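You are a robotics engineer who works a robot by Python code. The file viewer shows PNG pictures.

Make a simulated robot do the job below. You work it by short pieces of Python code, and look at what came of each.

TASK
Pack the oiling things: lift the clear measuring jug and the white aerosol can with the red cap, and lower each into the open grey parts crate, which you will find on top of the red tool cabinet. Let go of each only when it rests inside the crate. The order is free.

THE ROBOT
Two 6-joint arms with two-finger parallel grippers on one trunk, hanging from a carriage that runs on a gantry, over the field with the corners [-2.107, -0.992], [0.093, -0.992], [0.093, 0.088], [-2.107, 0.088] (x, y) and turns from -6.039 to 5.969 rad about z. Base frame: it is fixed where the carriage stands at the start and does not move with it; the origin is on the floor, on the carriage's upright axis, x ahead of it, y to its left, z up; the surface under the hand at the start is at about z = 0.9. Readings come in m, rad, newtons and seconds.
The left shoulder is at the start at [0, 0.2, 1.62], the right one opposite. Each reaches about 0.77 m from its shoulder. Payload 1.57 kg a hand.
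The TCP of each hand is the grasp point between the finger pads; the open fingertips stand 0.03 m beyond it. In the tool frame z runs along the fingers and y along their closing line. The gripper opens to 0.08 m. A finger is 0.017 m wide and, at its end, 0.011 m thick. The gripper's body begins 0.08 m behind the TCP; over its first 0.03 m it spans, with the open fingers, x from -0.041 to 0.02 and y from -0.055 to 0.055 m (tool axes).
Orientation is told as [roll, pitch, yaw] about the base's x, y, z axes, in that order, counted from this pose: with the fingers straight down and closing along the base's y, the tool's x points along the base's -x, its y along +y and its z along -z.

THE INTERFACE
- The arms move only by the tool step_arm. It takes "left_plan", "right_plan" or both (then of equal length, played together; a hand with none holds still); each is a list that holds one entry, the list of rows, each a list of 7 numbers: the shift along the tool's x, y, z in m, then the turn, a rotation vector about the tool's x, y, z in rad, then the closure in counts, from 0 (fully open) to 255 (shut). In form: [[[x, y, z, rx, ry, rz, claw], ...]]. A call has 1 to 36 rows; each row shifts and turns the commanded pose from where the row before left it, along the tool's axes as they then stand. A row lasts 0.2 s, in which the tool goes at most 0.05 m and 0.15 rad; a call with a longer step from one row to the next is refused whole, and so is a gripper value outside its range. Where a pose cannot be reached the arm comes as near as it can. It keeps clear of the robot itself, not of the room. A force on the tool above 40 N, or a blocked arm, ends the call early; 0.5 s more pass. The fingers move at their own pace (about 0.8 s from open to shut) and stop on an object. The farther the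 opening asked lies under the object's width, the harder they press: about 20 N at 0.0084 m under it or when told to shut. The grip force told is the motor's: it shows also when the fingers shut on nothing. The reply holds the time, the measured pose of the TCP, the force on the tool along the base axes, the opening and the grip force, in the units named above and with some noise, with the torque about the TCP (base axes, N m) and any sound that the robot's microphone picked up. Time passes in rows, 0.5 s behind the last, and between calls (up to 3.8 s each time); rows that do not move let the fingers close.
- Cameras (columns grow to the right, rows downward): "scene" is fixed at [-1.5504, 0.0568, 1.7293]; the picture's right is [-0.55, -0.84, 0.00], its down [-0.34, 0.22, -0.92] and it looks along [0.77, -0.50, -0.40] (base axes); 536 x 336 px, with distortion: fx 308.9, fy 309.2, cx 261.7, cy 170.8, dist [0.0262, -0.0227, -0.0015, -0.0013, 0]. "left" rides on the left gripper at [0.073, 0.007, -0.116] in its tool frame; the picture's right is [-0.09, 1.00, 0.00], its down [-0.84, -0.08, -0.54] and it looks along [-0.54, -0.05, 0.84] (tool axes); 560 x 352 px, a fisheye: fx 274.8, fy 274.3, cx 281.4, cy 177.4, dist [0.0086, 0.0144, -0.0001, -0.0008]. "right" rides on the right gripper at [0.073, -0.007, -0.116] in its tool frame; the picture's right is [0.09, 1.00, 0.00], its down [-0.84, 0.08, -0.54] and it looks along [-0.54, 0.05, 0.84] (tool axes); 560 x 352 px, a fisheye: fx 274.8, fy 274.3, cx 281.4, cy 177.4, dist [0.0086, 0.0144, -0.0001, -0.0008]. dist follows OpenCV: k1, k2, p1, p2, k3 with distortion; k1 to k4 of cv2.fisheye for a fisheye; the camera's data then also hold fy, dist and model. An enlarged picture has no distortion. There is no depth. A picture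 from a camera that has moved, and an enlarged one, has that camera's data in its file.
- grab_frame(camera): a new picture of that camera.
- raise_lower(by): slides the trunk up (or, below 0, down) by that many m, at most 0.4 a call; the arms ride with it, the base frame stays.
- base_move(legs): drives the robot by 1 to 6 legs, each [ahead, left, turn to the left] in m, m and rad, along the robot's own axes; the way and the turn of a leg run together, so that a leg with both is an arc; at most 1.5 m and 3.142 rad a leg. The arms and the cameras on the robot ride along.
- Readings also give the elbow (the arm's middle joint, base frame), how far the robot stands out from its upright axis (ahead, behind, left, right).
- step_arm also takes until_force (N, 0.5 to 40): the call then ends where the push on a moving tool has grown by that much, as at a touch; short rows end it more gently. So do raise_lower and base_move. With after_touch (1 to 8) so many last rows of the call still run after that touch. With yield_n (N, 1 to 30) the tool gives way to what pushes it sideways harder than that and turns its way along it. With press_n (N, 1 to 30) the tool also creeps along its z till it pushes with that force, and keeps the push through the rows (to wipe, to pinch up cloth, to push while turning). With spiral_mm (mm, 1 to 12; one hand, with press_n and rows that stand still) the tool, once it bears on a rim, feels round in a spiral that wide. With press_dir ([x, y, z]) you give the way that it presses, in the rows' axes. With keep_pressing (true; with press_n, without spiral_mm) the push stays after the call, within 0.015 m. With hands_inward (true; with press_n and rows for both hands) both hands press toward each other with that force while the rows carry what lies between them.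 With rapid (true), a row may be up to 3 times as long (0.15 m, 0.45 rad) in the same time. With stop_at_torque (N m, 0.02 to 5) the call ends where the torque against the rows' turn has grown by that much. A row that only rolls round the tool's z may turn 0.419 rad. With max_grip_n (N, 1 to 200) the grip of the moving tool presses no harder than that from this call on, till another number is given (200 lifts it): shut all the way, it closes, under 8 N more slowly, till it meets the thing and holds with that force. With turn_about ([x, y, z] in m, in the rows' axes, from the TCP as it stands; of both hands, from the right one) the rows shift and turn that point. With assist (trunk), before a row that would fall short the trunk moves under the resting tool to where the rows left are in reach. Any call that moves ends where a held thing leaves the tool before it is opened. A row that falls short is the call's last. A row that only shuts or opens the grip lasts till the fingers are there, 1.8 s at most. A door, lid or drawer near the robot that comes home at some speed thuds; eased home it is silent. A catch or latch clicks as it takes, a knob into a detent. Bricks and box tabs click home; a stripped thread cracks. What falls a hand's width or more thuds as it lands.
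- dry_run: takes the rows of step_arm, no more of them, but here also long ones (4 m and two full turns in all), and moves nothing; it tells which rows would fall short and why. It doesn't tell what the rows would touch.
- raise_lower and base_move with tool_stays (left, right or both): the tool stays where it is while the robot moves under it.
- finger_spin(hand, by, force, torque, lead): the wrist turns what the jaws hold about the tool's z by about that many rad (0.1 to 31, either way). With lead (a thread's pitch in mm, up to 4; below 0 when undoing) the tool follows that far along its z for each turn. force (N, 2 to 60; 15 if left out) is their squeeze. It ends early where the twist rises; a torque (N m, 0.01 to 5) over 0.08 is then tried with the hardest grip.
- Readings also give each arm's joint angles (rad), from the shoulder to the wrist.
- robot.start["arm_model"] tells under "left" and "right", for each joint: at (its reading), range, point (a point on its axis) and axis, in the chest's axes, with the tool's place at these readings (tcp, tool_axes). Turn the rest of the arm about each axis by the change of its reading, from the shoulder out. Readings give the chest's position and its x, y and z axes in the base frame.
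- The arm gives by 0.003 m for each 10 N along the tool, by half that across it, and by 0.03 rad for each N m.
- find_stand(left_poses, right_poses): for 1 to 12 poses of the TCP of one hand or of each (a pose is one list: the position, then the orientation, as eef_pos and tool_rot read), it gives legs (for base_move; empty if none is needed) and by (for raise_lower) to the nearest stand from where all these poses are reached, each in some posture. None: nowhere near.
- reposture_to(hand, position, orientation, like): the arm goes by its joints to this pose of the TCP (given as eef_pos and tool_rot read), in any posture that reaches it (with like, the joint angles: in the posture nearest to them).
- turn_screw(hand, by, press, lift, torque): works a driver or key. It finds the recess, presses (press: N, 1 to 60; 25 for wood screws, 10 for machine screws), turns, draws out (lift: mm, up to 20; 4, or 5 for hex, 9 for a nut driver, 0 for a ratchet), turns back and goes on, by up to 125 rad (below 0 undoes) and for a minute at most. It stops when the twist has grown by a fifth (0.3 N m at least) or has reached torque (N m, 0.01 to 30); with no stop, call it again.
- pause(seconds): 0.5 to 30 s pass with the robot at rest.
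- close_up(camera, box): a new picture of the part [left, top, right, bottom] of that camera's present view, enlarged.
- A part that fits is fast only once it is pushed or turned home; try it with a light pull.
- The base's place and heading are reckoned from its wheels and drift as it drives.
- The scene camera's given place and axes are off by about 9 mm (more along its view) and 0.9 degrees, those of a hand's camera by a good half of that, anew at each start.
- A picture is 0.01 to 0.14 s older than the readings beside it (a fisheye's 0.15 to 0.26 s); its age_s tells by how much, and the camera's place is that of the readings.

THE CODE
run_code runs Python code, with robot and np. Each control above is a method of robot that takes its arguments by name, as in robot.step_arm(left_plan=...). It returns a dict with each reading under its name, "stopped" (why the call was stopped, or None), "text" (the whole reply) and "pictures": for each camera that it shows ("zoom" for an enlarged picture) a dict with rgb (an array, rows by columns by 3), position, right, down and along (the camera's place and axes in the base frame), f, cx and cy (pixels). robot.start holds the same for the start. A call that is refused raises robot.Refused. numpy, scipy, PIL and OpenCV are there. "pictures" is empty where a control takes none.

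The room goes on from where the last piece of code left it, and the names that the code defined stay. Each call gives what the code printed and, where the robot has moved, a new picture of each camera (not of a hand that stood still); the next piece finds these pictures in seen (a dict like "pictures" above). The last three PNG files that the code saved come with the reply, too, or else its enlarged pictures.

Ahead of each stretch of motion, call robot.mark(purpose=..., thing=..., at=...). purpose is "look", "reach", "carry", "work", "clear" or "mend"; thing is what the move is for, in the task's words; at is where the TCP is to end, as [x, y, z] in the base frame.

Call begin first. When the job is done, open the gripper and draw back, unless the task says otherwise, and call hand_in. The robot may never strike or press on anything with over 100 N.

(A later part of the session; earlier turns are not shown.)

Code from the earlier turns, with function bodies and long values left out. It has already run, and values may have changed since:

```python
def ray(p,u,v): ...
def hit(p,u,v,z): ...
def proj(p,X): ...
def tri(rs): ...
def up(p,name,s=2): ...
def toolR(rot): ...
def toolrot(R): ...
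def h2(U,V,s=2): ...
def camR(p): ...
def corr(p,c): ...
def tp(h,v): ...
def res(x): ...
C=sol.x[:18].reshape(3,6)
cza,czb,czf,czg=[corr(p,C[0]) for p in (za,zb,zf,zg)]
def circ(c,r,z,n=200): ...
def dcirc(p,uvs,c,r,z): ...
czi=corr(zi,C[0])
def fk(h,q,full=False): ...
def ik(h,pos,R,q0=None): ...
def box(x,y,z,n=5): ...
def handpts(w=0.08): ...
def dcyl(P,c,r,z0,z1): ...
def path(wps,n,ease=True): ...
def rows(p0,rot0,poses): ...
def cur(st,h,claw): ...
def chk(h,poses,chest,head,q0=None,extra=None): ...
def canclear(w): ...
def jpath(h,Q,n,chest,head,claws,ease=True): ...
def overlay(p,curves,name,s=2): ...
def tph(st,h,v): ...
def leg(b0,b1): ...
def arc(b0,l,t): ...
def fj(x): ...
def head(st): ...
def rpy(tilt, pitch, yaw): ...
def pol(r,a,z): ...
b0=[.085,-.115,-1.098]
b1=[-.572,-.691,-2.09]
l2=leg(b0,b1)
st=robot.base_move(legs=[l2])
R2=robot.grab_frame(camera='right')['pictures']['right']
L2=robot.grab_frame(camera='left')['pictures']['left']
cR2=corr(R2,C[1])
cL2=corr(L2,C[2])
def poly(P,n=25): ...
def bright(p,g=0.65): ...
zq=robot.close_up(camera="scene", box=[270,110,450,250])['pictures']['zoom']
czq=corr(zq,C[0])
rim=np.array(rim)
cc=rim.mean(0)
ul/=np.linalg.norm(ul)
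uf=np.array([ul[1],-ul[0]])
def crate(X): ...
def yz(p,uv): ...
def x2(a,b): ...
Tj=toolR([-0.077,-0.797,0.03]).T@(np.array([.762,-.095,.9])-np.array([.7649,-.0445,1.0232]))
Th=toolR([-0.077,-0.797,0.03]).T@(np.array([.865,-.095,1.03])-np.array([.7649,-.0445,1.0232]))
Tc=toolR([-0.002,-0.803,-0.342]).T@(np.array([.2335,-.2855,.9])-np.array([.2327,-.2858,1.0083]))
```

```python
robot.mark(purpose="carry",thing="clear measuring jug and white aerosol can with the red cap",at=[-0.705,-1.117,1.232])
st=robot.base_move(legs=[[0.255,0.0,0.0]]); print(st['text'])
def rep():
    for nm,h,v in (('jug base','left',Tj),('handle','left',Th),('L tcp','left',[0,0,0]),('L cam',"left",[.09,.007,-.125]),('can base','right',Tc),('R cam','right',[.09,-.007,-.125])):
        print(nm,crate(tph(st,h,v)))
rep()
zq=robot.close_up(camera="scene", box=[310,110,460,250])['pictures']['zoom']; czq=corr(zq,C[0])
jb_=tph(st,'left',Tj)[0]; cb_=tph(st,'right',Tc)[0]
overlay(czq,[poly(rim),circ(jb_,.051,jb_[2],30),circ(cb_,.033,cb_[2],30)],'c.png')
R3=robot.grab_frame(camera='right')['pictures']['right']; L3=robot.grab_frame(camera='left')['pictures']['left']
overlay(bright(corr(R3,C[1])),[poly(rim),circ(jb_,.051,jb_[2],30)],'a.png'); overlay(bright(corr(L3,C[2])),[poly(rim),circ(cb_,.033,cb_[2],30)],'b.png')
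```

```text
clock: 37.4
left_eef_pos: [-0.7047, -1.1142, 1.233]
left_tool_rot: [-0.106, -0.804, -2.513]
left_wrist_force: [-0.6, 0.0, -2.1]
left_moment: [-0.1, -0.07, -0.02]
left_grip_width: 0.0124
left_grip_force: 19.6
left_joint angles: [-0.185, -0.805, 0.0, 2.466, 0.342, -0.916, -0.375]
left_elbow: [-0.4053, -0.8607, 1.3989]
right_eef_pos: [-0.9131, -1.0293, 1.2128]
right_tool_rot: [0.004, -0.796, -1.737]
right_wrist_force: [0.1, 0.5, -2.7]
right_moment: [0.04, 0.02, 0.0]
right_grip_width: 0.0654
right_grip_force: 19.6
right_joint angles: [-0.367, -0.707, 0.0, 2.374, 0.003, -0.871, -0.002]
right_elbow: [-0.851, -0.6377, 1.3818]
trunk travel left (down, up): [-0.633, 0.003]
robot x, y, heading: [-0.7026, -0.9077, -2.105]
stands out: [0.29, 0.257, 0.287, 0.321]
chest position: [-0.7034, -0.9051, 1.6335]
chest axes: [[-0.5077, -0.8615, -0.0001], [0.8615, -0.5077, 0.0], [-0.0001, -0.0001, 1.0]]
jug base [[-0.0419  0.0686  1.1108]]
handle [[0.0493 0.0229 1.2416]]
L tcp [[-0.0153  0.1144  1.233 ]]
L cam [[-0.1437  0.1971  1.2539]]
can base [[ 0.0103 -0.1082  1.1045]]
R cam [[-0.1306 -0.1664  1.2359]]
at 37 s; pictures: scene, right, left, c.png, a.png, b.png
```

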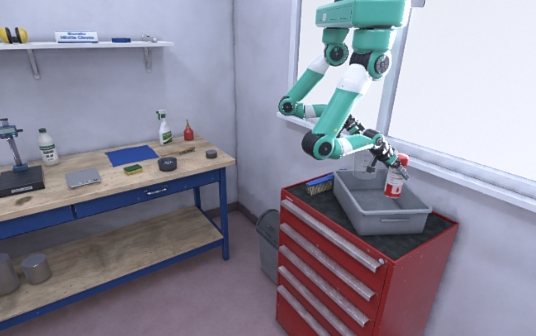

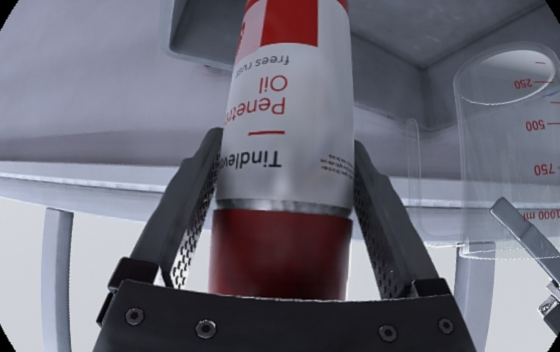

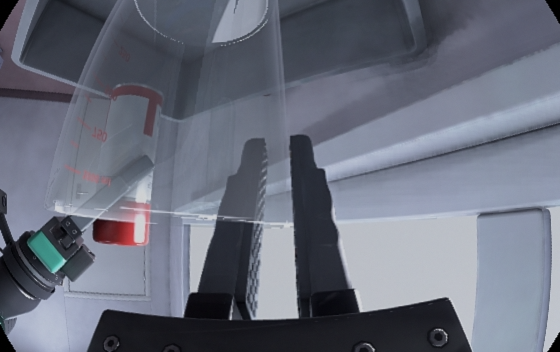

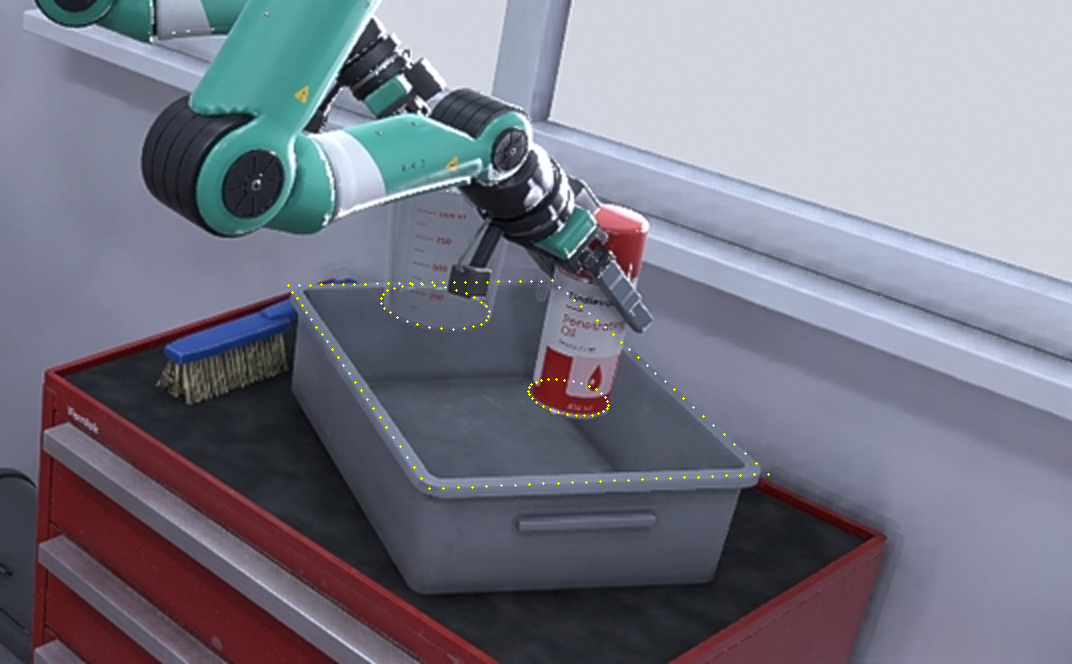

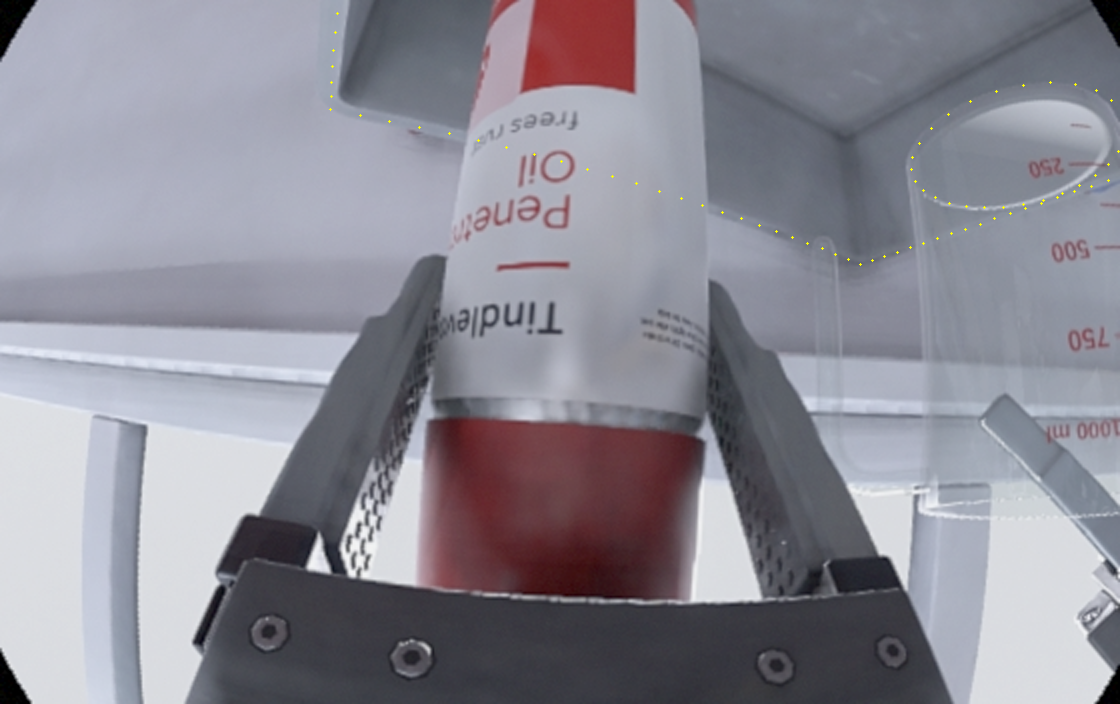

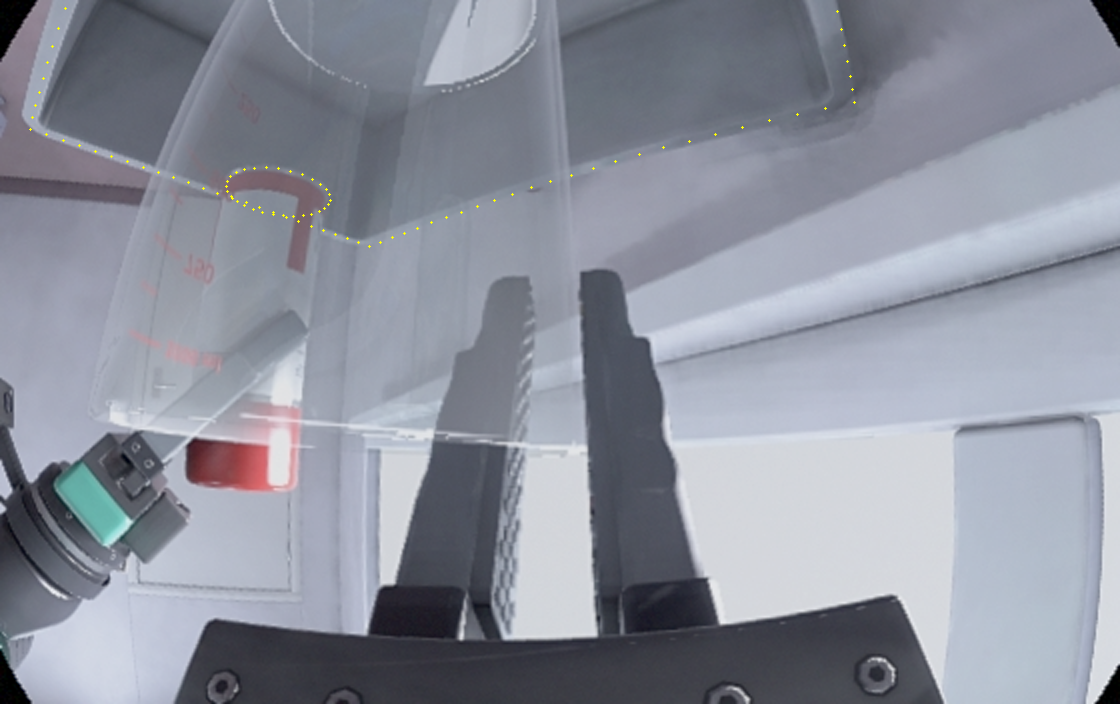

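```python
print('floor corner',tri([ray(czf,*h2(605,202)),ray(corr(R3,C[1]),*h2(848,135)),ray(cL2,*h2(838,151))]))
def world(f,l,z): return np.r_[cc[:2]+f*uf+l*ul,z]
ac=np.arctan2(uf[1],uf[0])
oj=rpy(-.075,-.8,ac-.42); pj=world(-.01,.068,.983)-toolR(oj)@Tj
oc=rpy(0,-.802,ac+.29); pc=world(.045,-.10,.981)-toolR(oc)@Tc
def mid(a,b,kxy,kz):
    a=np.array(a,float);b=np.array(b,float); m=a+kxy*(b-a); m[2]=a[2]+kz*(b[2]-a[2]); return m
a,b=cur(st,'left',255),[*pj,*oj,255]; prl=path([a,mid(a,b,.75,.5),b],9)
a,b=cur(st,'right',255),[*pc,*oc,255]; prr=path([a,mid(a,b,.75,.5),b],9)
chk('left',prl,st['chest position'],-2.103,st['left_joint angles']);chk('right',prr,st['chest position'],-2.103,st['right_joint angles'])
rl=rows(st['left_eef_pos'],st['left_tool_rot'],prl); rr=rows(st['right_eef_pos'],st['right_tool_rot'],prr)
d=robot.dry_run(left_plan=rl,right_plan=rr)['text']; print(d); assert 'every row' in d
robot.mark(purpose="carry",thing="clear measuring jug and white aerosol can with the red cap",at=[float(pj[0]),float(pj[1]),float(pj[2]-.022)])
st=robot.step_arm(left_plan=rl,right_plan=rr); print(st['text']); rep()
zq=robot.close_up(camera="scene", box=[320,130,450,245])['pictures']['zoom']; up(zq,'a.png')
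```

```text
floor corner (array([-0.716 , -1.2775,  0.9641]), [0.0013, 0.0027, 0.0029])
[-0.706 -1.118  1.225 -0.106 -0.803 -2.5  ] err 0.0000 [-0.22 -0.79  2.43  0.31 -0.89 -0.33] 
[-0.708 -1.122  1.213 -0.106 -0.802 -2.483] err 0.0000 [-0.24 -0.77  2.38  0.28 -0.85 -0.29] 
[-0.711 -1.127  1.198 -0.107 -0.801 -2.465] err 0.0000 [-0.26 -0.74  2.31  0.25 -0.79 -0.25] 
[-0.713 -1.131  1.18  -0.107 -0.799 -2.448] err 0.0000 [-0.27 -0.72  2.23  0.24 -0.73 -0.23] 
[-0.714 -1.134  1.162 -0.107 -0.799 -2.437] err 0.0000 [-0.28 -0.69  2.15  0.23 -0.67 -0.21] 
[-0.716 -1.137  1.145 -0.107 -0.798 -2.427] err 0.0000 [-0.29 -0.67  2.06  0.23 -0.61 -0.21] 
[-0.716 -1.138  1.128 -0.107 -0.797 -2.421] err 0.0000 [-0.3  -0.64  1.98  0.23 -0.55 -0.21] 
[-0.717 -1.139  1.115 -0.107 -0.797 -2.417] err 0.0000 [-0.3  -0.62  1.91  0.24 -0.51 -0.23] 
[-0.717 -1.14   1.105 -0.107 -0.797 -2.416] err 0.0000 [-0.3  -0.61  1.87  0.26 -0.47 -0.24] 
[-0.914 -1.034  1.205  0.003 -0.797 -1.743] err 0.0000 [-0.36 -0.68  2.33  0.   -0.85  0.  ] 
[-0.916 -1.04   1.193  0.003 -0.798 -1.751] err 0.0000 [-0.37 -0.66  2.27 -0.02 -0.82  0.03] 
[-0.918 -1.046  1.179  0.002 -0.799 -1.76 ] err 0.0000 [-0.39 -0.63  2.2  -0.04 -0.78  0.06] 
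[-0.919 -1.052  1.162  0.001 -0.8   -1.768] err 0.0000 [-0.39 -0.6   2.12 -0.06 -0.72  0.09] 
[-0.92  -1.056  1.145  0.001 -0.801 -1.773] err 0.0000 [-0.4  -0.57  2.03 -0.08 -0.66  0.11] 
[-0.921 -1.059  1.128  0.    -0.801 -1.778] err 0.0000 [-0.4  -0.54  1.94 -0.1  -0.6   0.13] 
[-0.922 -1.061  1.112  0.    -0.802 -1.781] err 0.0000 [-0.4  -0.52  1.86 -0.11 -0.55  0.16] 
[-0.922 -1.063  1.098  0.    -0.802 -1.783] err 0.0000 [-0.41 -0.5   1.79 -0.13 -0.5   0.17] 
[-0.922 -1.063  1.089  0.    -0.802 -1.783] err 0.0000 [-0.41 -0.48  1.74 -0.14 -0.46  0.19] 
every row is in reach
clock: 39.8
left_eef_pos: [-0.7176, -1.1395, 1.1033]
left_tool_rot: [-0.111, -0.794, -2.417]
left_wrist_force: [-0.1, -0.1, -1.0]
left_moment: [-0.09, -0.06, 0.02]
left_grip_width: 0.0123
left_grip_force: 19.5
left_joint angles: [-0.286, -0.611, 0.0, 1.862, 0.286, -0.476, -0.276]
left_elbow: [-0.4241, -0.9094, 1.3657]
right_eef_pos: [-0.9225, -1.0637, 1.0911]
right_tool_rot: [0.004, -0.802, -1.787]
right_wrist_force: [-0.4, -0.3, -3.0]
right_moment: [0.0, 0.01, -0.02]
right_grip_width: 0.0654
right_grip_force: 20.1
right_joint angles: [-0.419, -0.49, 0.0, 1.747, -0.162, -0.461, 0.218]
right_elbow: [-0.8652, -0.6935, 1.3511]
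left joints allow a turn about the tool's z of: [2.793, -3.316]
right joints allow a turn about the tool's z of: [2.793, -3.142]
trunk travel left (down, up): [-0.633, 0.003]
robot x, y, heading: [-0.7029, -0.9081, -2.105]
stands out: [0.29, 0.206, 0.297, 0.307]
chest position: [-0.7037, -0.9055, 1.6335]
chest axes: [[-0.5077, -0.8615, -0.0001], [0.8615, -0.5077, 0.0], [-0.0001, -0.0001, 1.0]]
jug base [[-0.0105  0.0673  0.9813]]
handle [[0.0859 0.0301 1.1111]]
L tcp [[0.0131 0.1153 1.1033]]
L cam [[-0.1222  0.1858  1.1257]]
can base [[ 0.0456 -0.0997  0.9828]]
R cam [[-0.0987 -0.151   1.1133]]
at 40 s; pictures: scene, right, left, a.png
```

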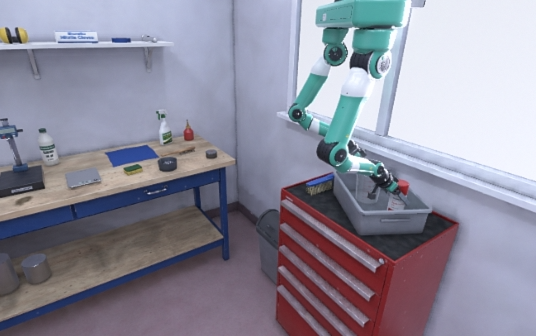

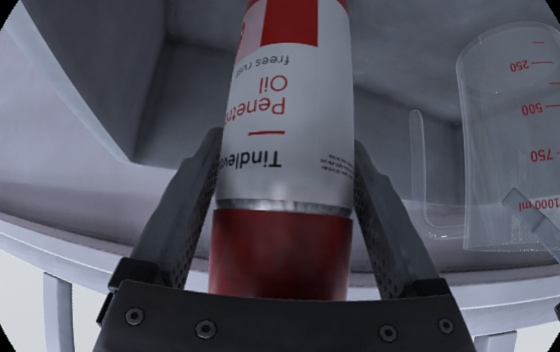

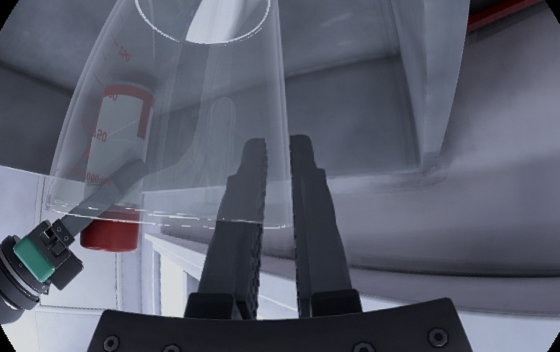

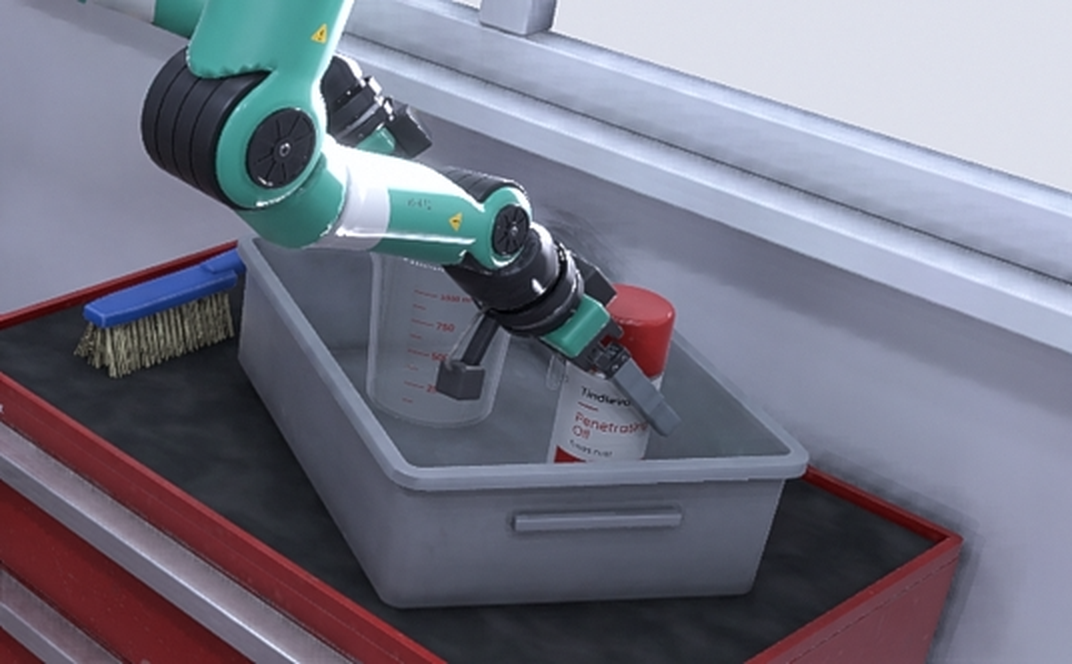

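```python
def down(st,h,steps):
    R=toolR(st[h+'_tool_rot']); return [[[*(R.T@np.array([0,0,-s])),0,0,0,255] for s in steps]]
robot.mark(purpose="carry",thing="white aerosol can with the red cap",at=[-0.9225,-1.0637,1.07])
st=robot.step_arm(right_plan=down(st,'right',[.004]*3+[.002]*10),until_force=3.5); print(st['stopped'],st['right_eef_pos'],st['right_wrist_force'],st['right_moment'])
robot.mark(purpose="carry",thing="clear measuring jug",at=[-0.7176,-1.1395,1.084])
st=robot.step_arm(left_plan=down(st,'left',[.004]*3+[.002]*10),until_force=2.5); print(st['text']); rep()
zq=robot.close_up(camera="scene", box=[320,130,450,245])['pictures']['zoom']; up(zq,'a.png')
```

```text
stopped in row 8 (right hand): the force on the tool changed by as much as was asked; the commanded pose now lies on the row's line, as far along as the tool got [-0.9221, -1.0629, 1.073] [-0.8, 0.9, -3.1] [0.0, -0.03, -0.01]
clock: 44.0
left_eef_pos: [-0.7182, -1.1412, 1.0866]
left_tool_rot: [-0.111, -0.792, -2.416]
left_wrist_force: [-0.1, -0.4, 0.1]
left_moment: [0.05, -0.09, 0.02]
left_grip_width: 0.0123
left_grip_force: 19.0
left_joint angles: [-0.271, -0.583, 0.0, 1.777, 0.347, -0.428, -0.349]
left_elbow: [-0.4322, -0.9105, 1.3642]
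right_eef_pos: [-0.9224, -1.0629, 1.073]
right_tool_rot: [0.004, -0.802, -1.789]
right_wrist_force: [-0.2, 0.1, -2.3]
right_moment: [-0.03, -0.03, 0.02]
right_grip_width: 0.0654
right_grip_force: 20.0
right_joint angles: [-0.415, -0.466, 0.0, 1.656, -0.178, -0.396, 0.236]
right_elbow: [-0.8625, -0.7, 1.3469]
left joints allow a turn about the tool's z of: [2.618, -3.316]
trunk travel left (down, up): [-0.633, 0.003]
robot x, y, heading: [-0.7029, -0.9081, -2.105]
stands out: [0.29, 0.201, 0.293, 0.304]
chest position: [-0.7038, -0.9055, 1.6335]
chest axes: [[-0.5077, -0.8615, -0.0001], [0.8615, -0.5077, 0.0], [0.0, 0.0, 1.0]]
stopped in row 8 (left hand): the force on the tool changed by as much as was asked; the commanded pose now lies on the row's line, as far along as the tool got
jug base [[-0.0089  0.0676  0.9647]]
handle [[0.0878 0.0305 1.0942]]
L tcp [[0.0149 0.1156 1.0866]]
L cam [[-0.1204  0.186   1.1093]]
can base [[ 0.0448 -0.1     0.9647]]
R cam [[-0.0996 -0.151   1.0952]]
at 44 s; pictures: scene, right, left, a.png
```

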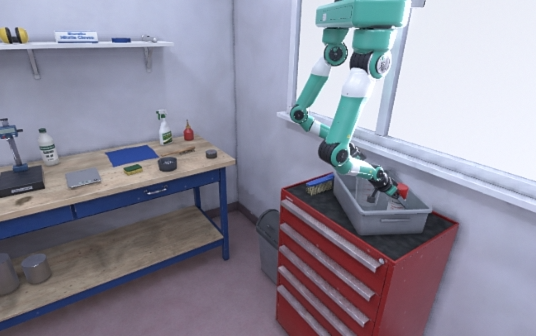

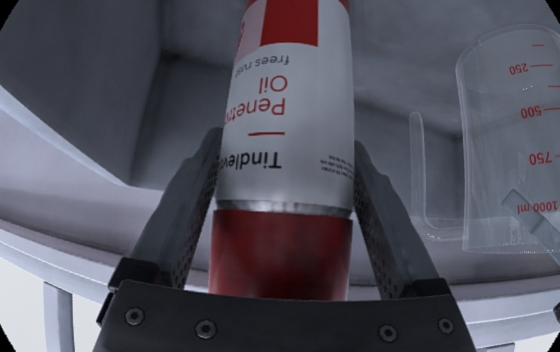

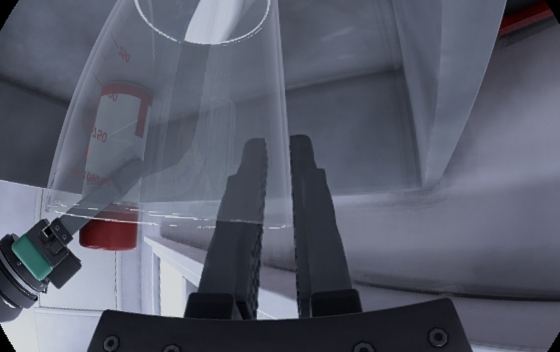

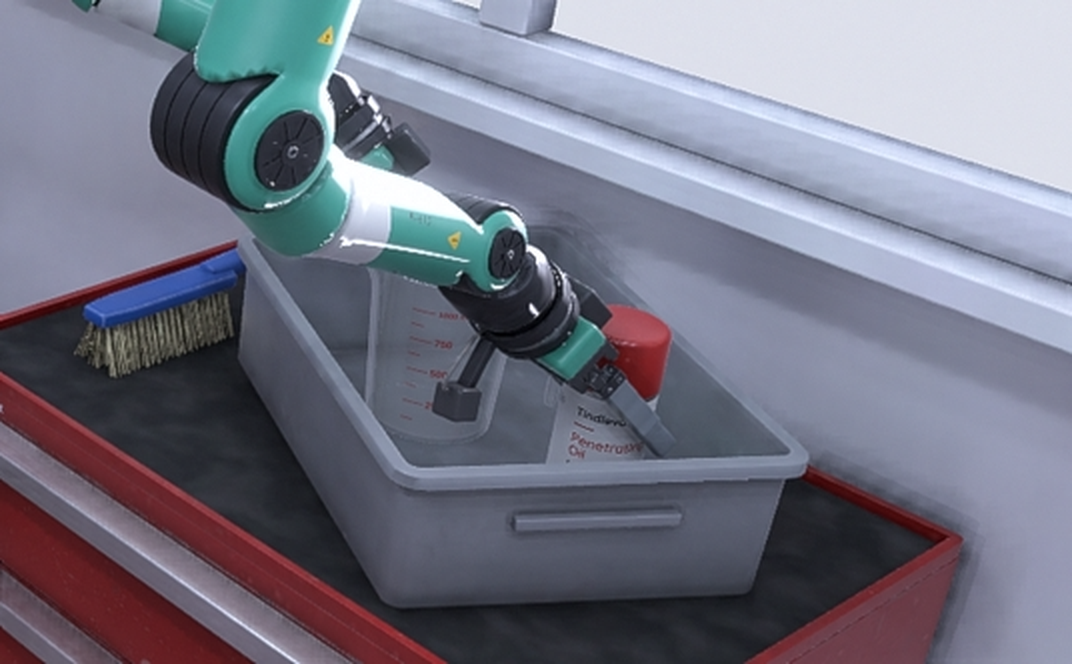

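```python
robot.mark(purpose="carry",thing="white aerosol can with the red cap",at=[-0.9224,-1.0629,1.072])
st=robot.step_arm(right_plan=down(st,'right',[.0009,0,0,0]))
print({k:st[k] for k in st if 'force' in k or 'eef' in k})
```

```text
{'left_eef_pos': [-0.7182, -1.1412, 1.0866], 'left_wrist_force': [-0.5, -0.1, 1.2], 'left_mean force': [0.21, -0.49, 0.66], 'left_grip_force': 19.8, 'right_eef_pos': [-0.9224, -1.0631, 1.0728], 'right_wrist_force': [0.4, 1.2, -2.0], 'right_mean force': [0.17, -0.03, -1.68], 'right_grip_force': 20.3}
at 45 s; pictures: scene
```

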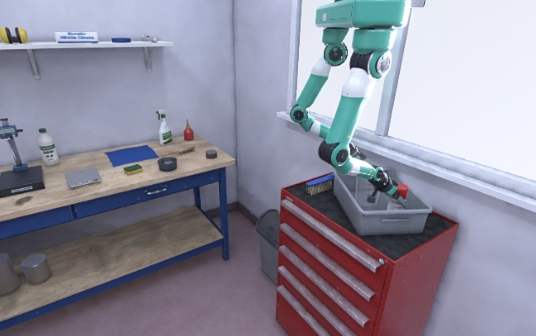

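```python
a=np.array(cur(st,'left',255),float); b=np.array(cur(st,'right',255),float)
def back(w,ang,d,u,claw):
    v=w.copy(); v[:3]+=[-d*np.cos(ang),-d*np.sin(ang),u]; v[6]=claw; return v
aL,aR=ac-.42,ac+.29
prl=np.r_[[a,a,back(a,aL,0,0,130)],path([back(a,aL,0,0,130),back(a,aL,.012,.055,130),back(a,aL,.035,.125,130)],7)]
prr=np.r_[[back(b,aR,0,-.001,255)]*2,[back(b,aR,0,-.001,0)],path([back(b,aR,0,-.001,0),back(b,aR,.022,.06,0),back(b,aR,.06,.138,0)],7)]
prl[-3:,6]=[90,40,0]
rl=rows(st['left_eef_pos'],st['left_tool_rot'],prl); rr=rows(st['right_eef_pos'],st['right_tool_rot'],prr)
d=robot.dry_run(left_plan=rl,right_plan=rr)['text']; print(d); assert 'every row' in d
robot.mark(purpose="clear",thing="clear measuring jug and white aerosol can with the red cap",at=prl[-1][:3].tolist())
st=robot.step_arm(left_plan=[rl[0][:3]],right_plan=[rr[0][:3]]); print({k:st[k] for k in st if 'force' in k or 'width' in k or 'stopped' in k})
assert st['right_grip_width']>.076 and st['left_grip_width']>.034
st=robot.step_arm(left_plan=[rl[0][3:]],right_plan=[rr[0][3:]]); print(st['text'])
zq=robot.close_up(camera="scene", box=[300,120,450,245])['pictures']['zoom']; czq=corr(zq,C[0])
overlay(czq,[poly(rim,12)],'a.png')
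up(bright(robot.grab_frame(camera='right')['pictures']['right']),'b.png'); up(bright(robot.grab_frame(camera='left')['pictures']['left']),'c.png')
```

```text
every row is in reach
{'stopped': None, 'left_wrist_force': [-0.3, 1.0, 1.0], 'left_mean force': [-0.34, -0.12, 0.23], 'left_grip_width': 0.0393, 'left_grip_force': 0.0, 'right_wrist_force': [0.7, 0.2, -1.1], 'right_mean force': [0.28, 0.2, -0.38], 'right_grip_width': 0.0795, 'right_grip_force': 0.1}
clock: 47.9
left_eef_pos: [-0.6899, -1.1195, 1.214]
left_tool_rot: [-0.109, -0.792, -2.418]
left_wrist_force: [-0.4, -0.2, 0.5]
left_moment: [-0.01, 0.02, 0.01]
left_grip_width: 0.08
left_grip_force: 0.2
left_joint angles: [-0.18, -0.838, 0.0, 2.398, 0.288, -0.803, -0.3]
left_elbow: [-0.4, -0.8566, 1.4066]
right_eef_pos: [-0.9112, -1.0025, 1.211]
right_tool_rot: [0.002, -0.802, -1.787]
right_wrist_force: [0.7, 0.2, 0.3]
right_moment: [-0.02, 0.0, -0.04]
right_grip_width: 0.0795
right_grip_force: 0.0
right_joint angles: [-0.55, -0.805, 0.0, 2.377, -0.232, -0.798, 0.328]
right_elbow: [-0.8821, -0.6077, 1.4028]
left joints allow a turn about the tool's z of: [2.793, -3.316]
right joints allow a turn about the tool's z of: [2.618, -3.316]
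trunk travel left (down, up): [-0.633, 0.003]
robot x, y, heading: [-0.7029, -0.9082, -2.105]
stands out: [0.29, 0.265, 0.287, 0.368]
chest position: [-0.7038, -0.9056, 1.6335]
chest axes: [[-0.5077, -0.8615, 0.0], [0.8615, -0.5077, 0.0], [0.0, 0.0, 1.0]]
at 48 s; pictures: scene, right, left, a.png, b.png, c.png
```

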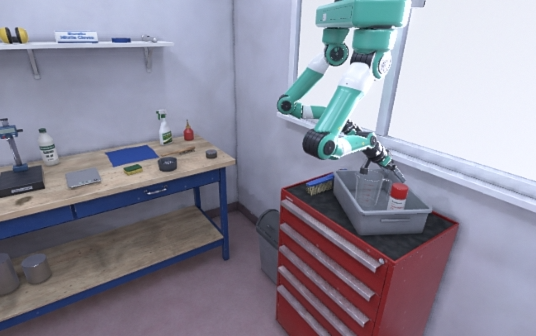

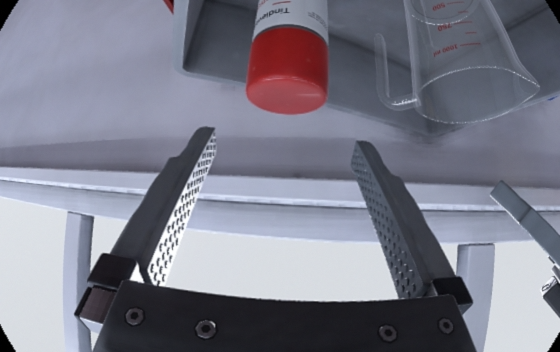

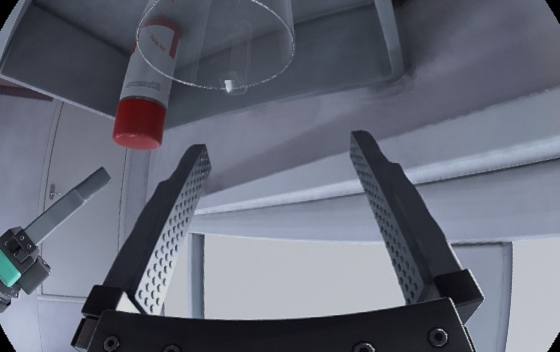

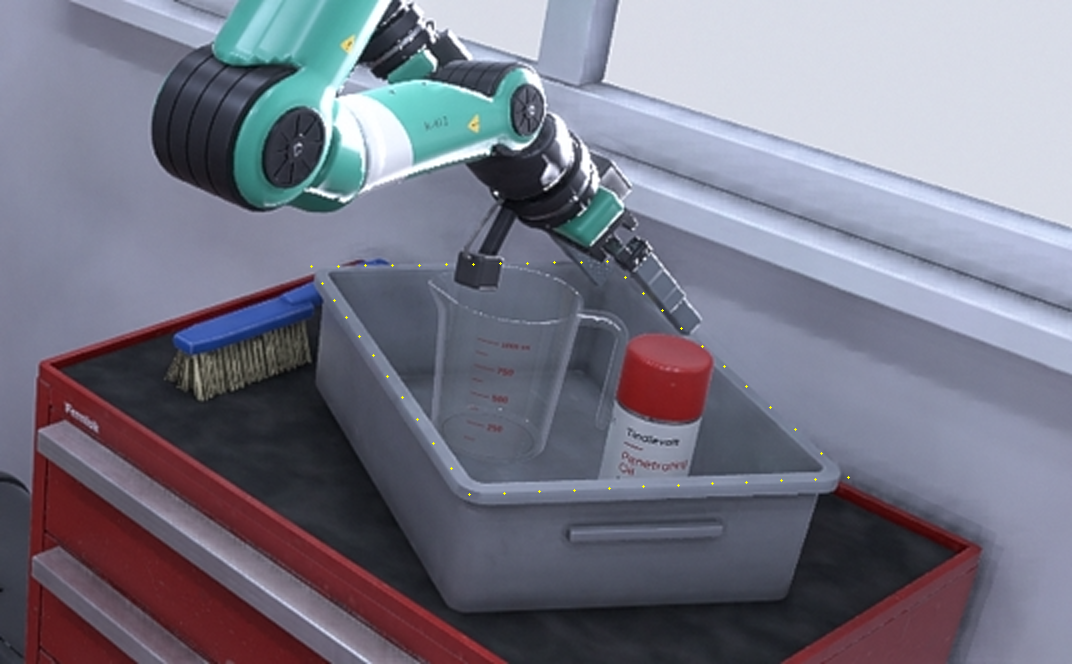

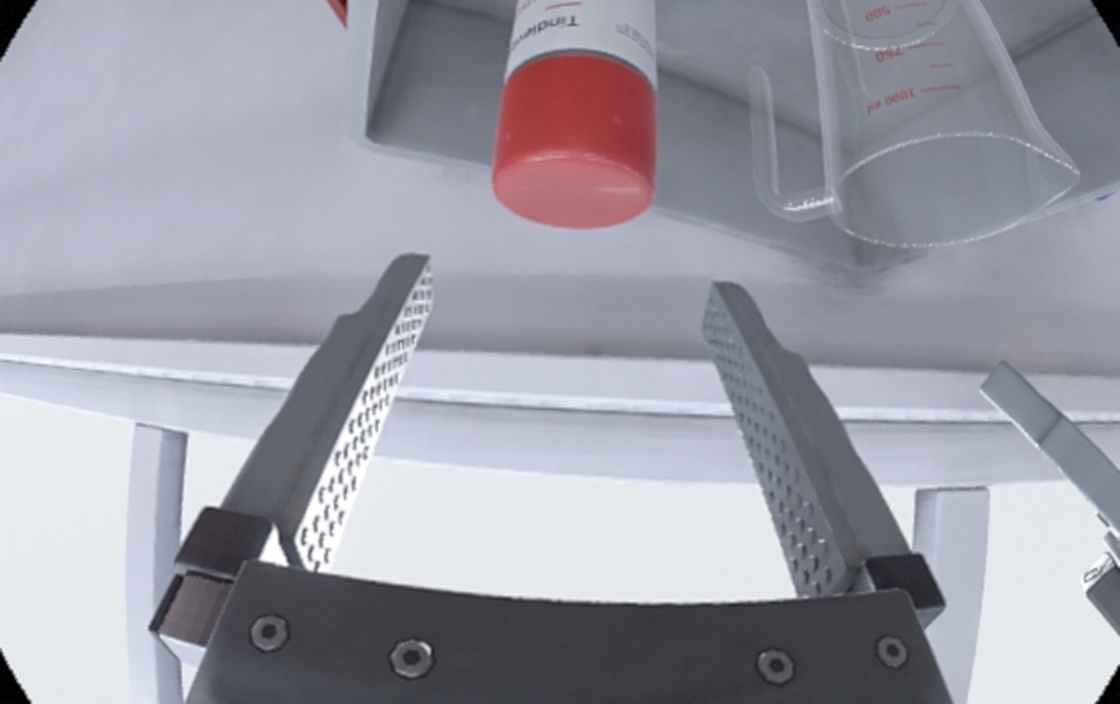

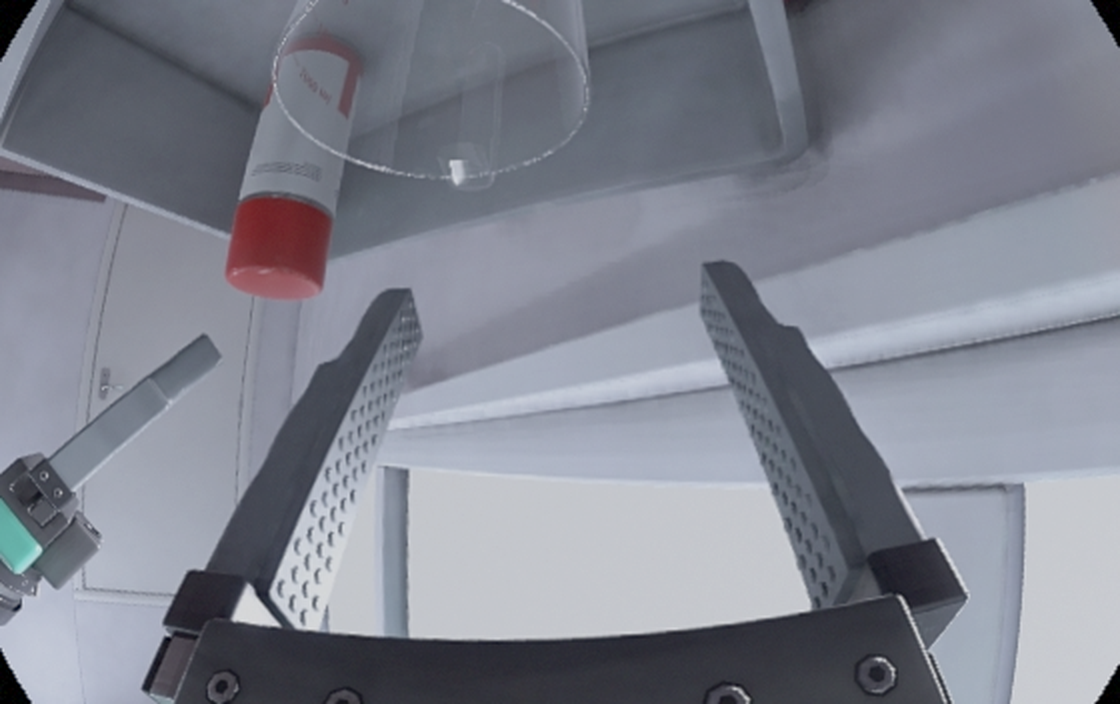

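Request:
hand_in()

```text
Handed in.
```

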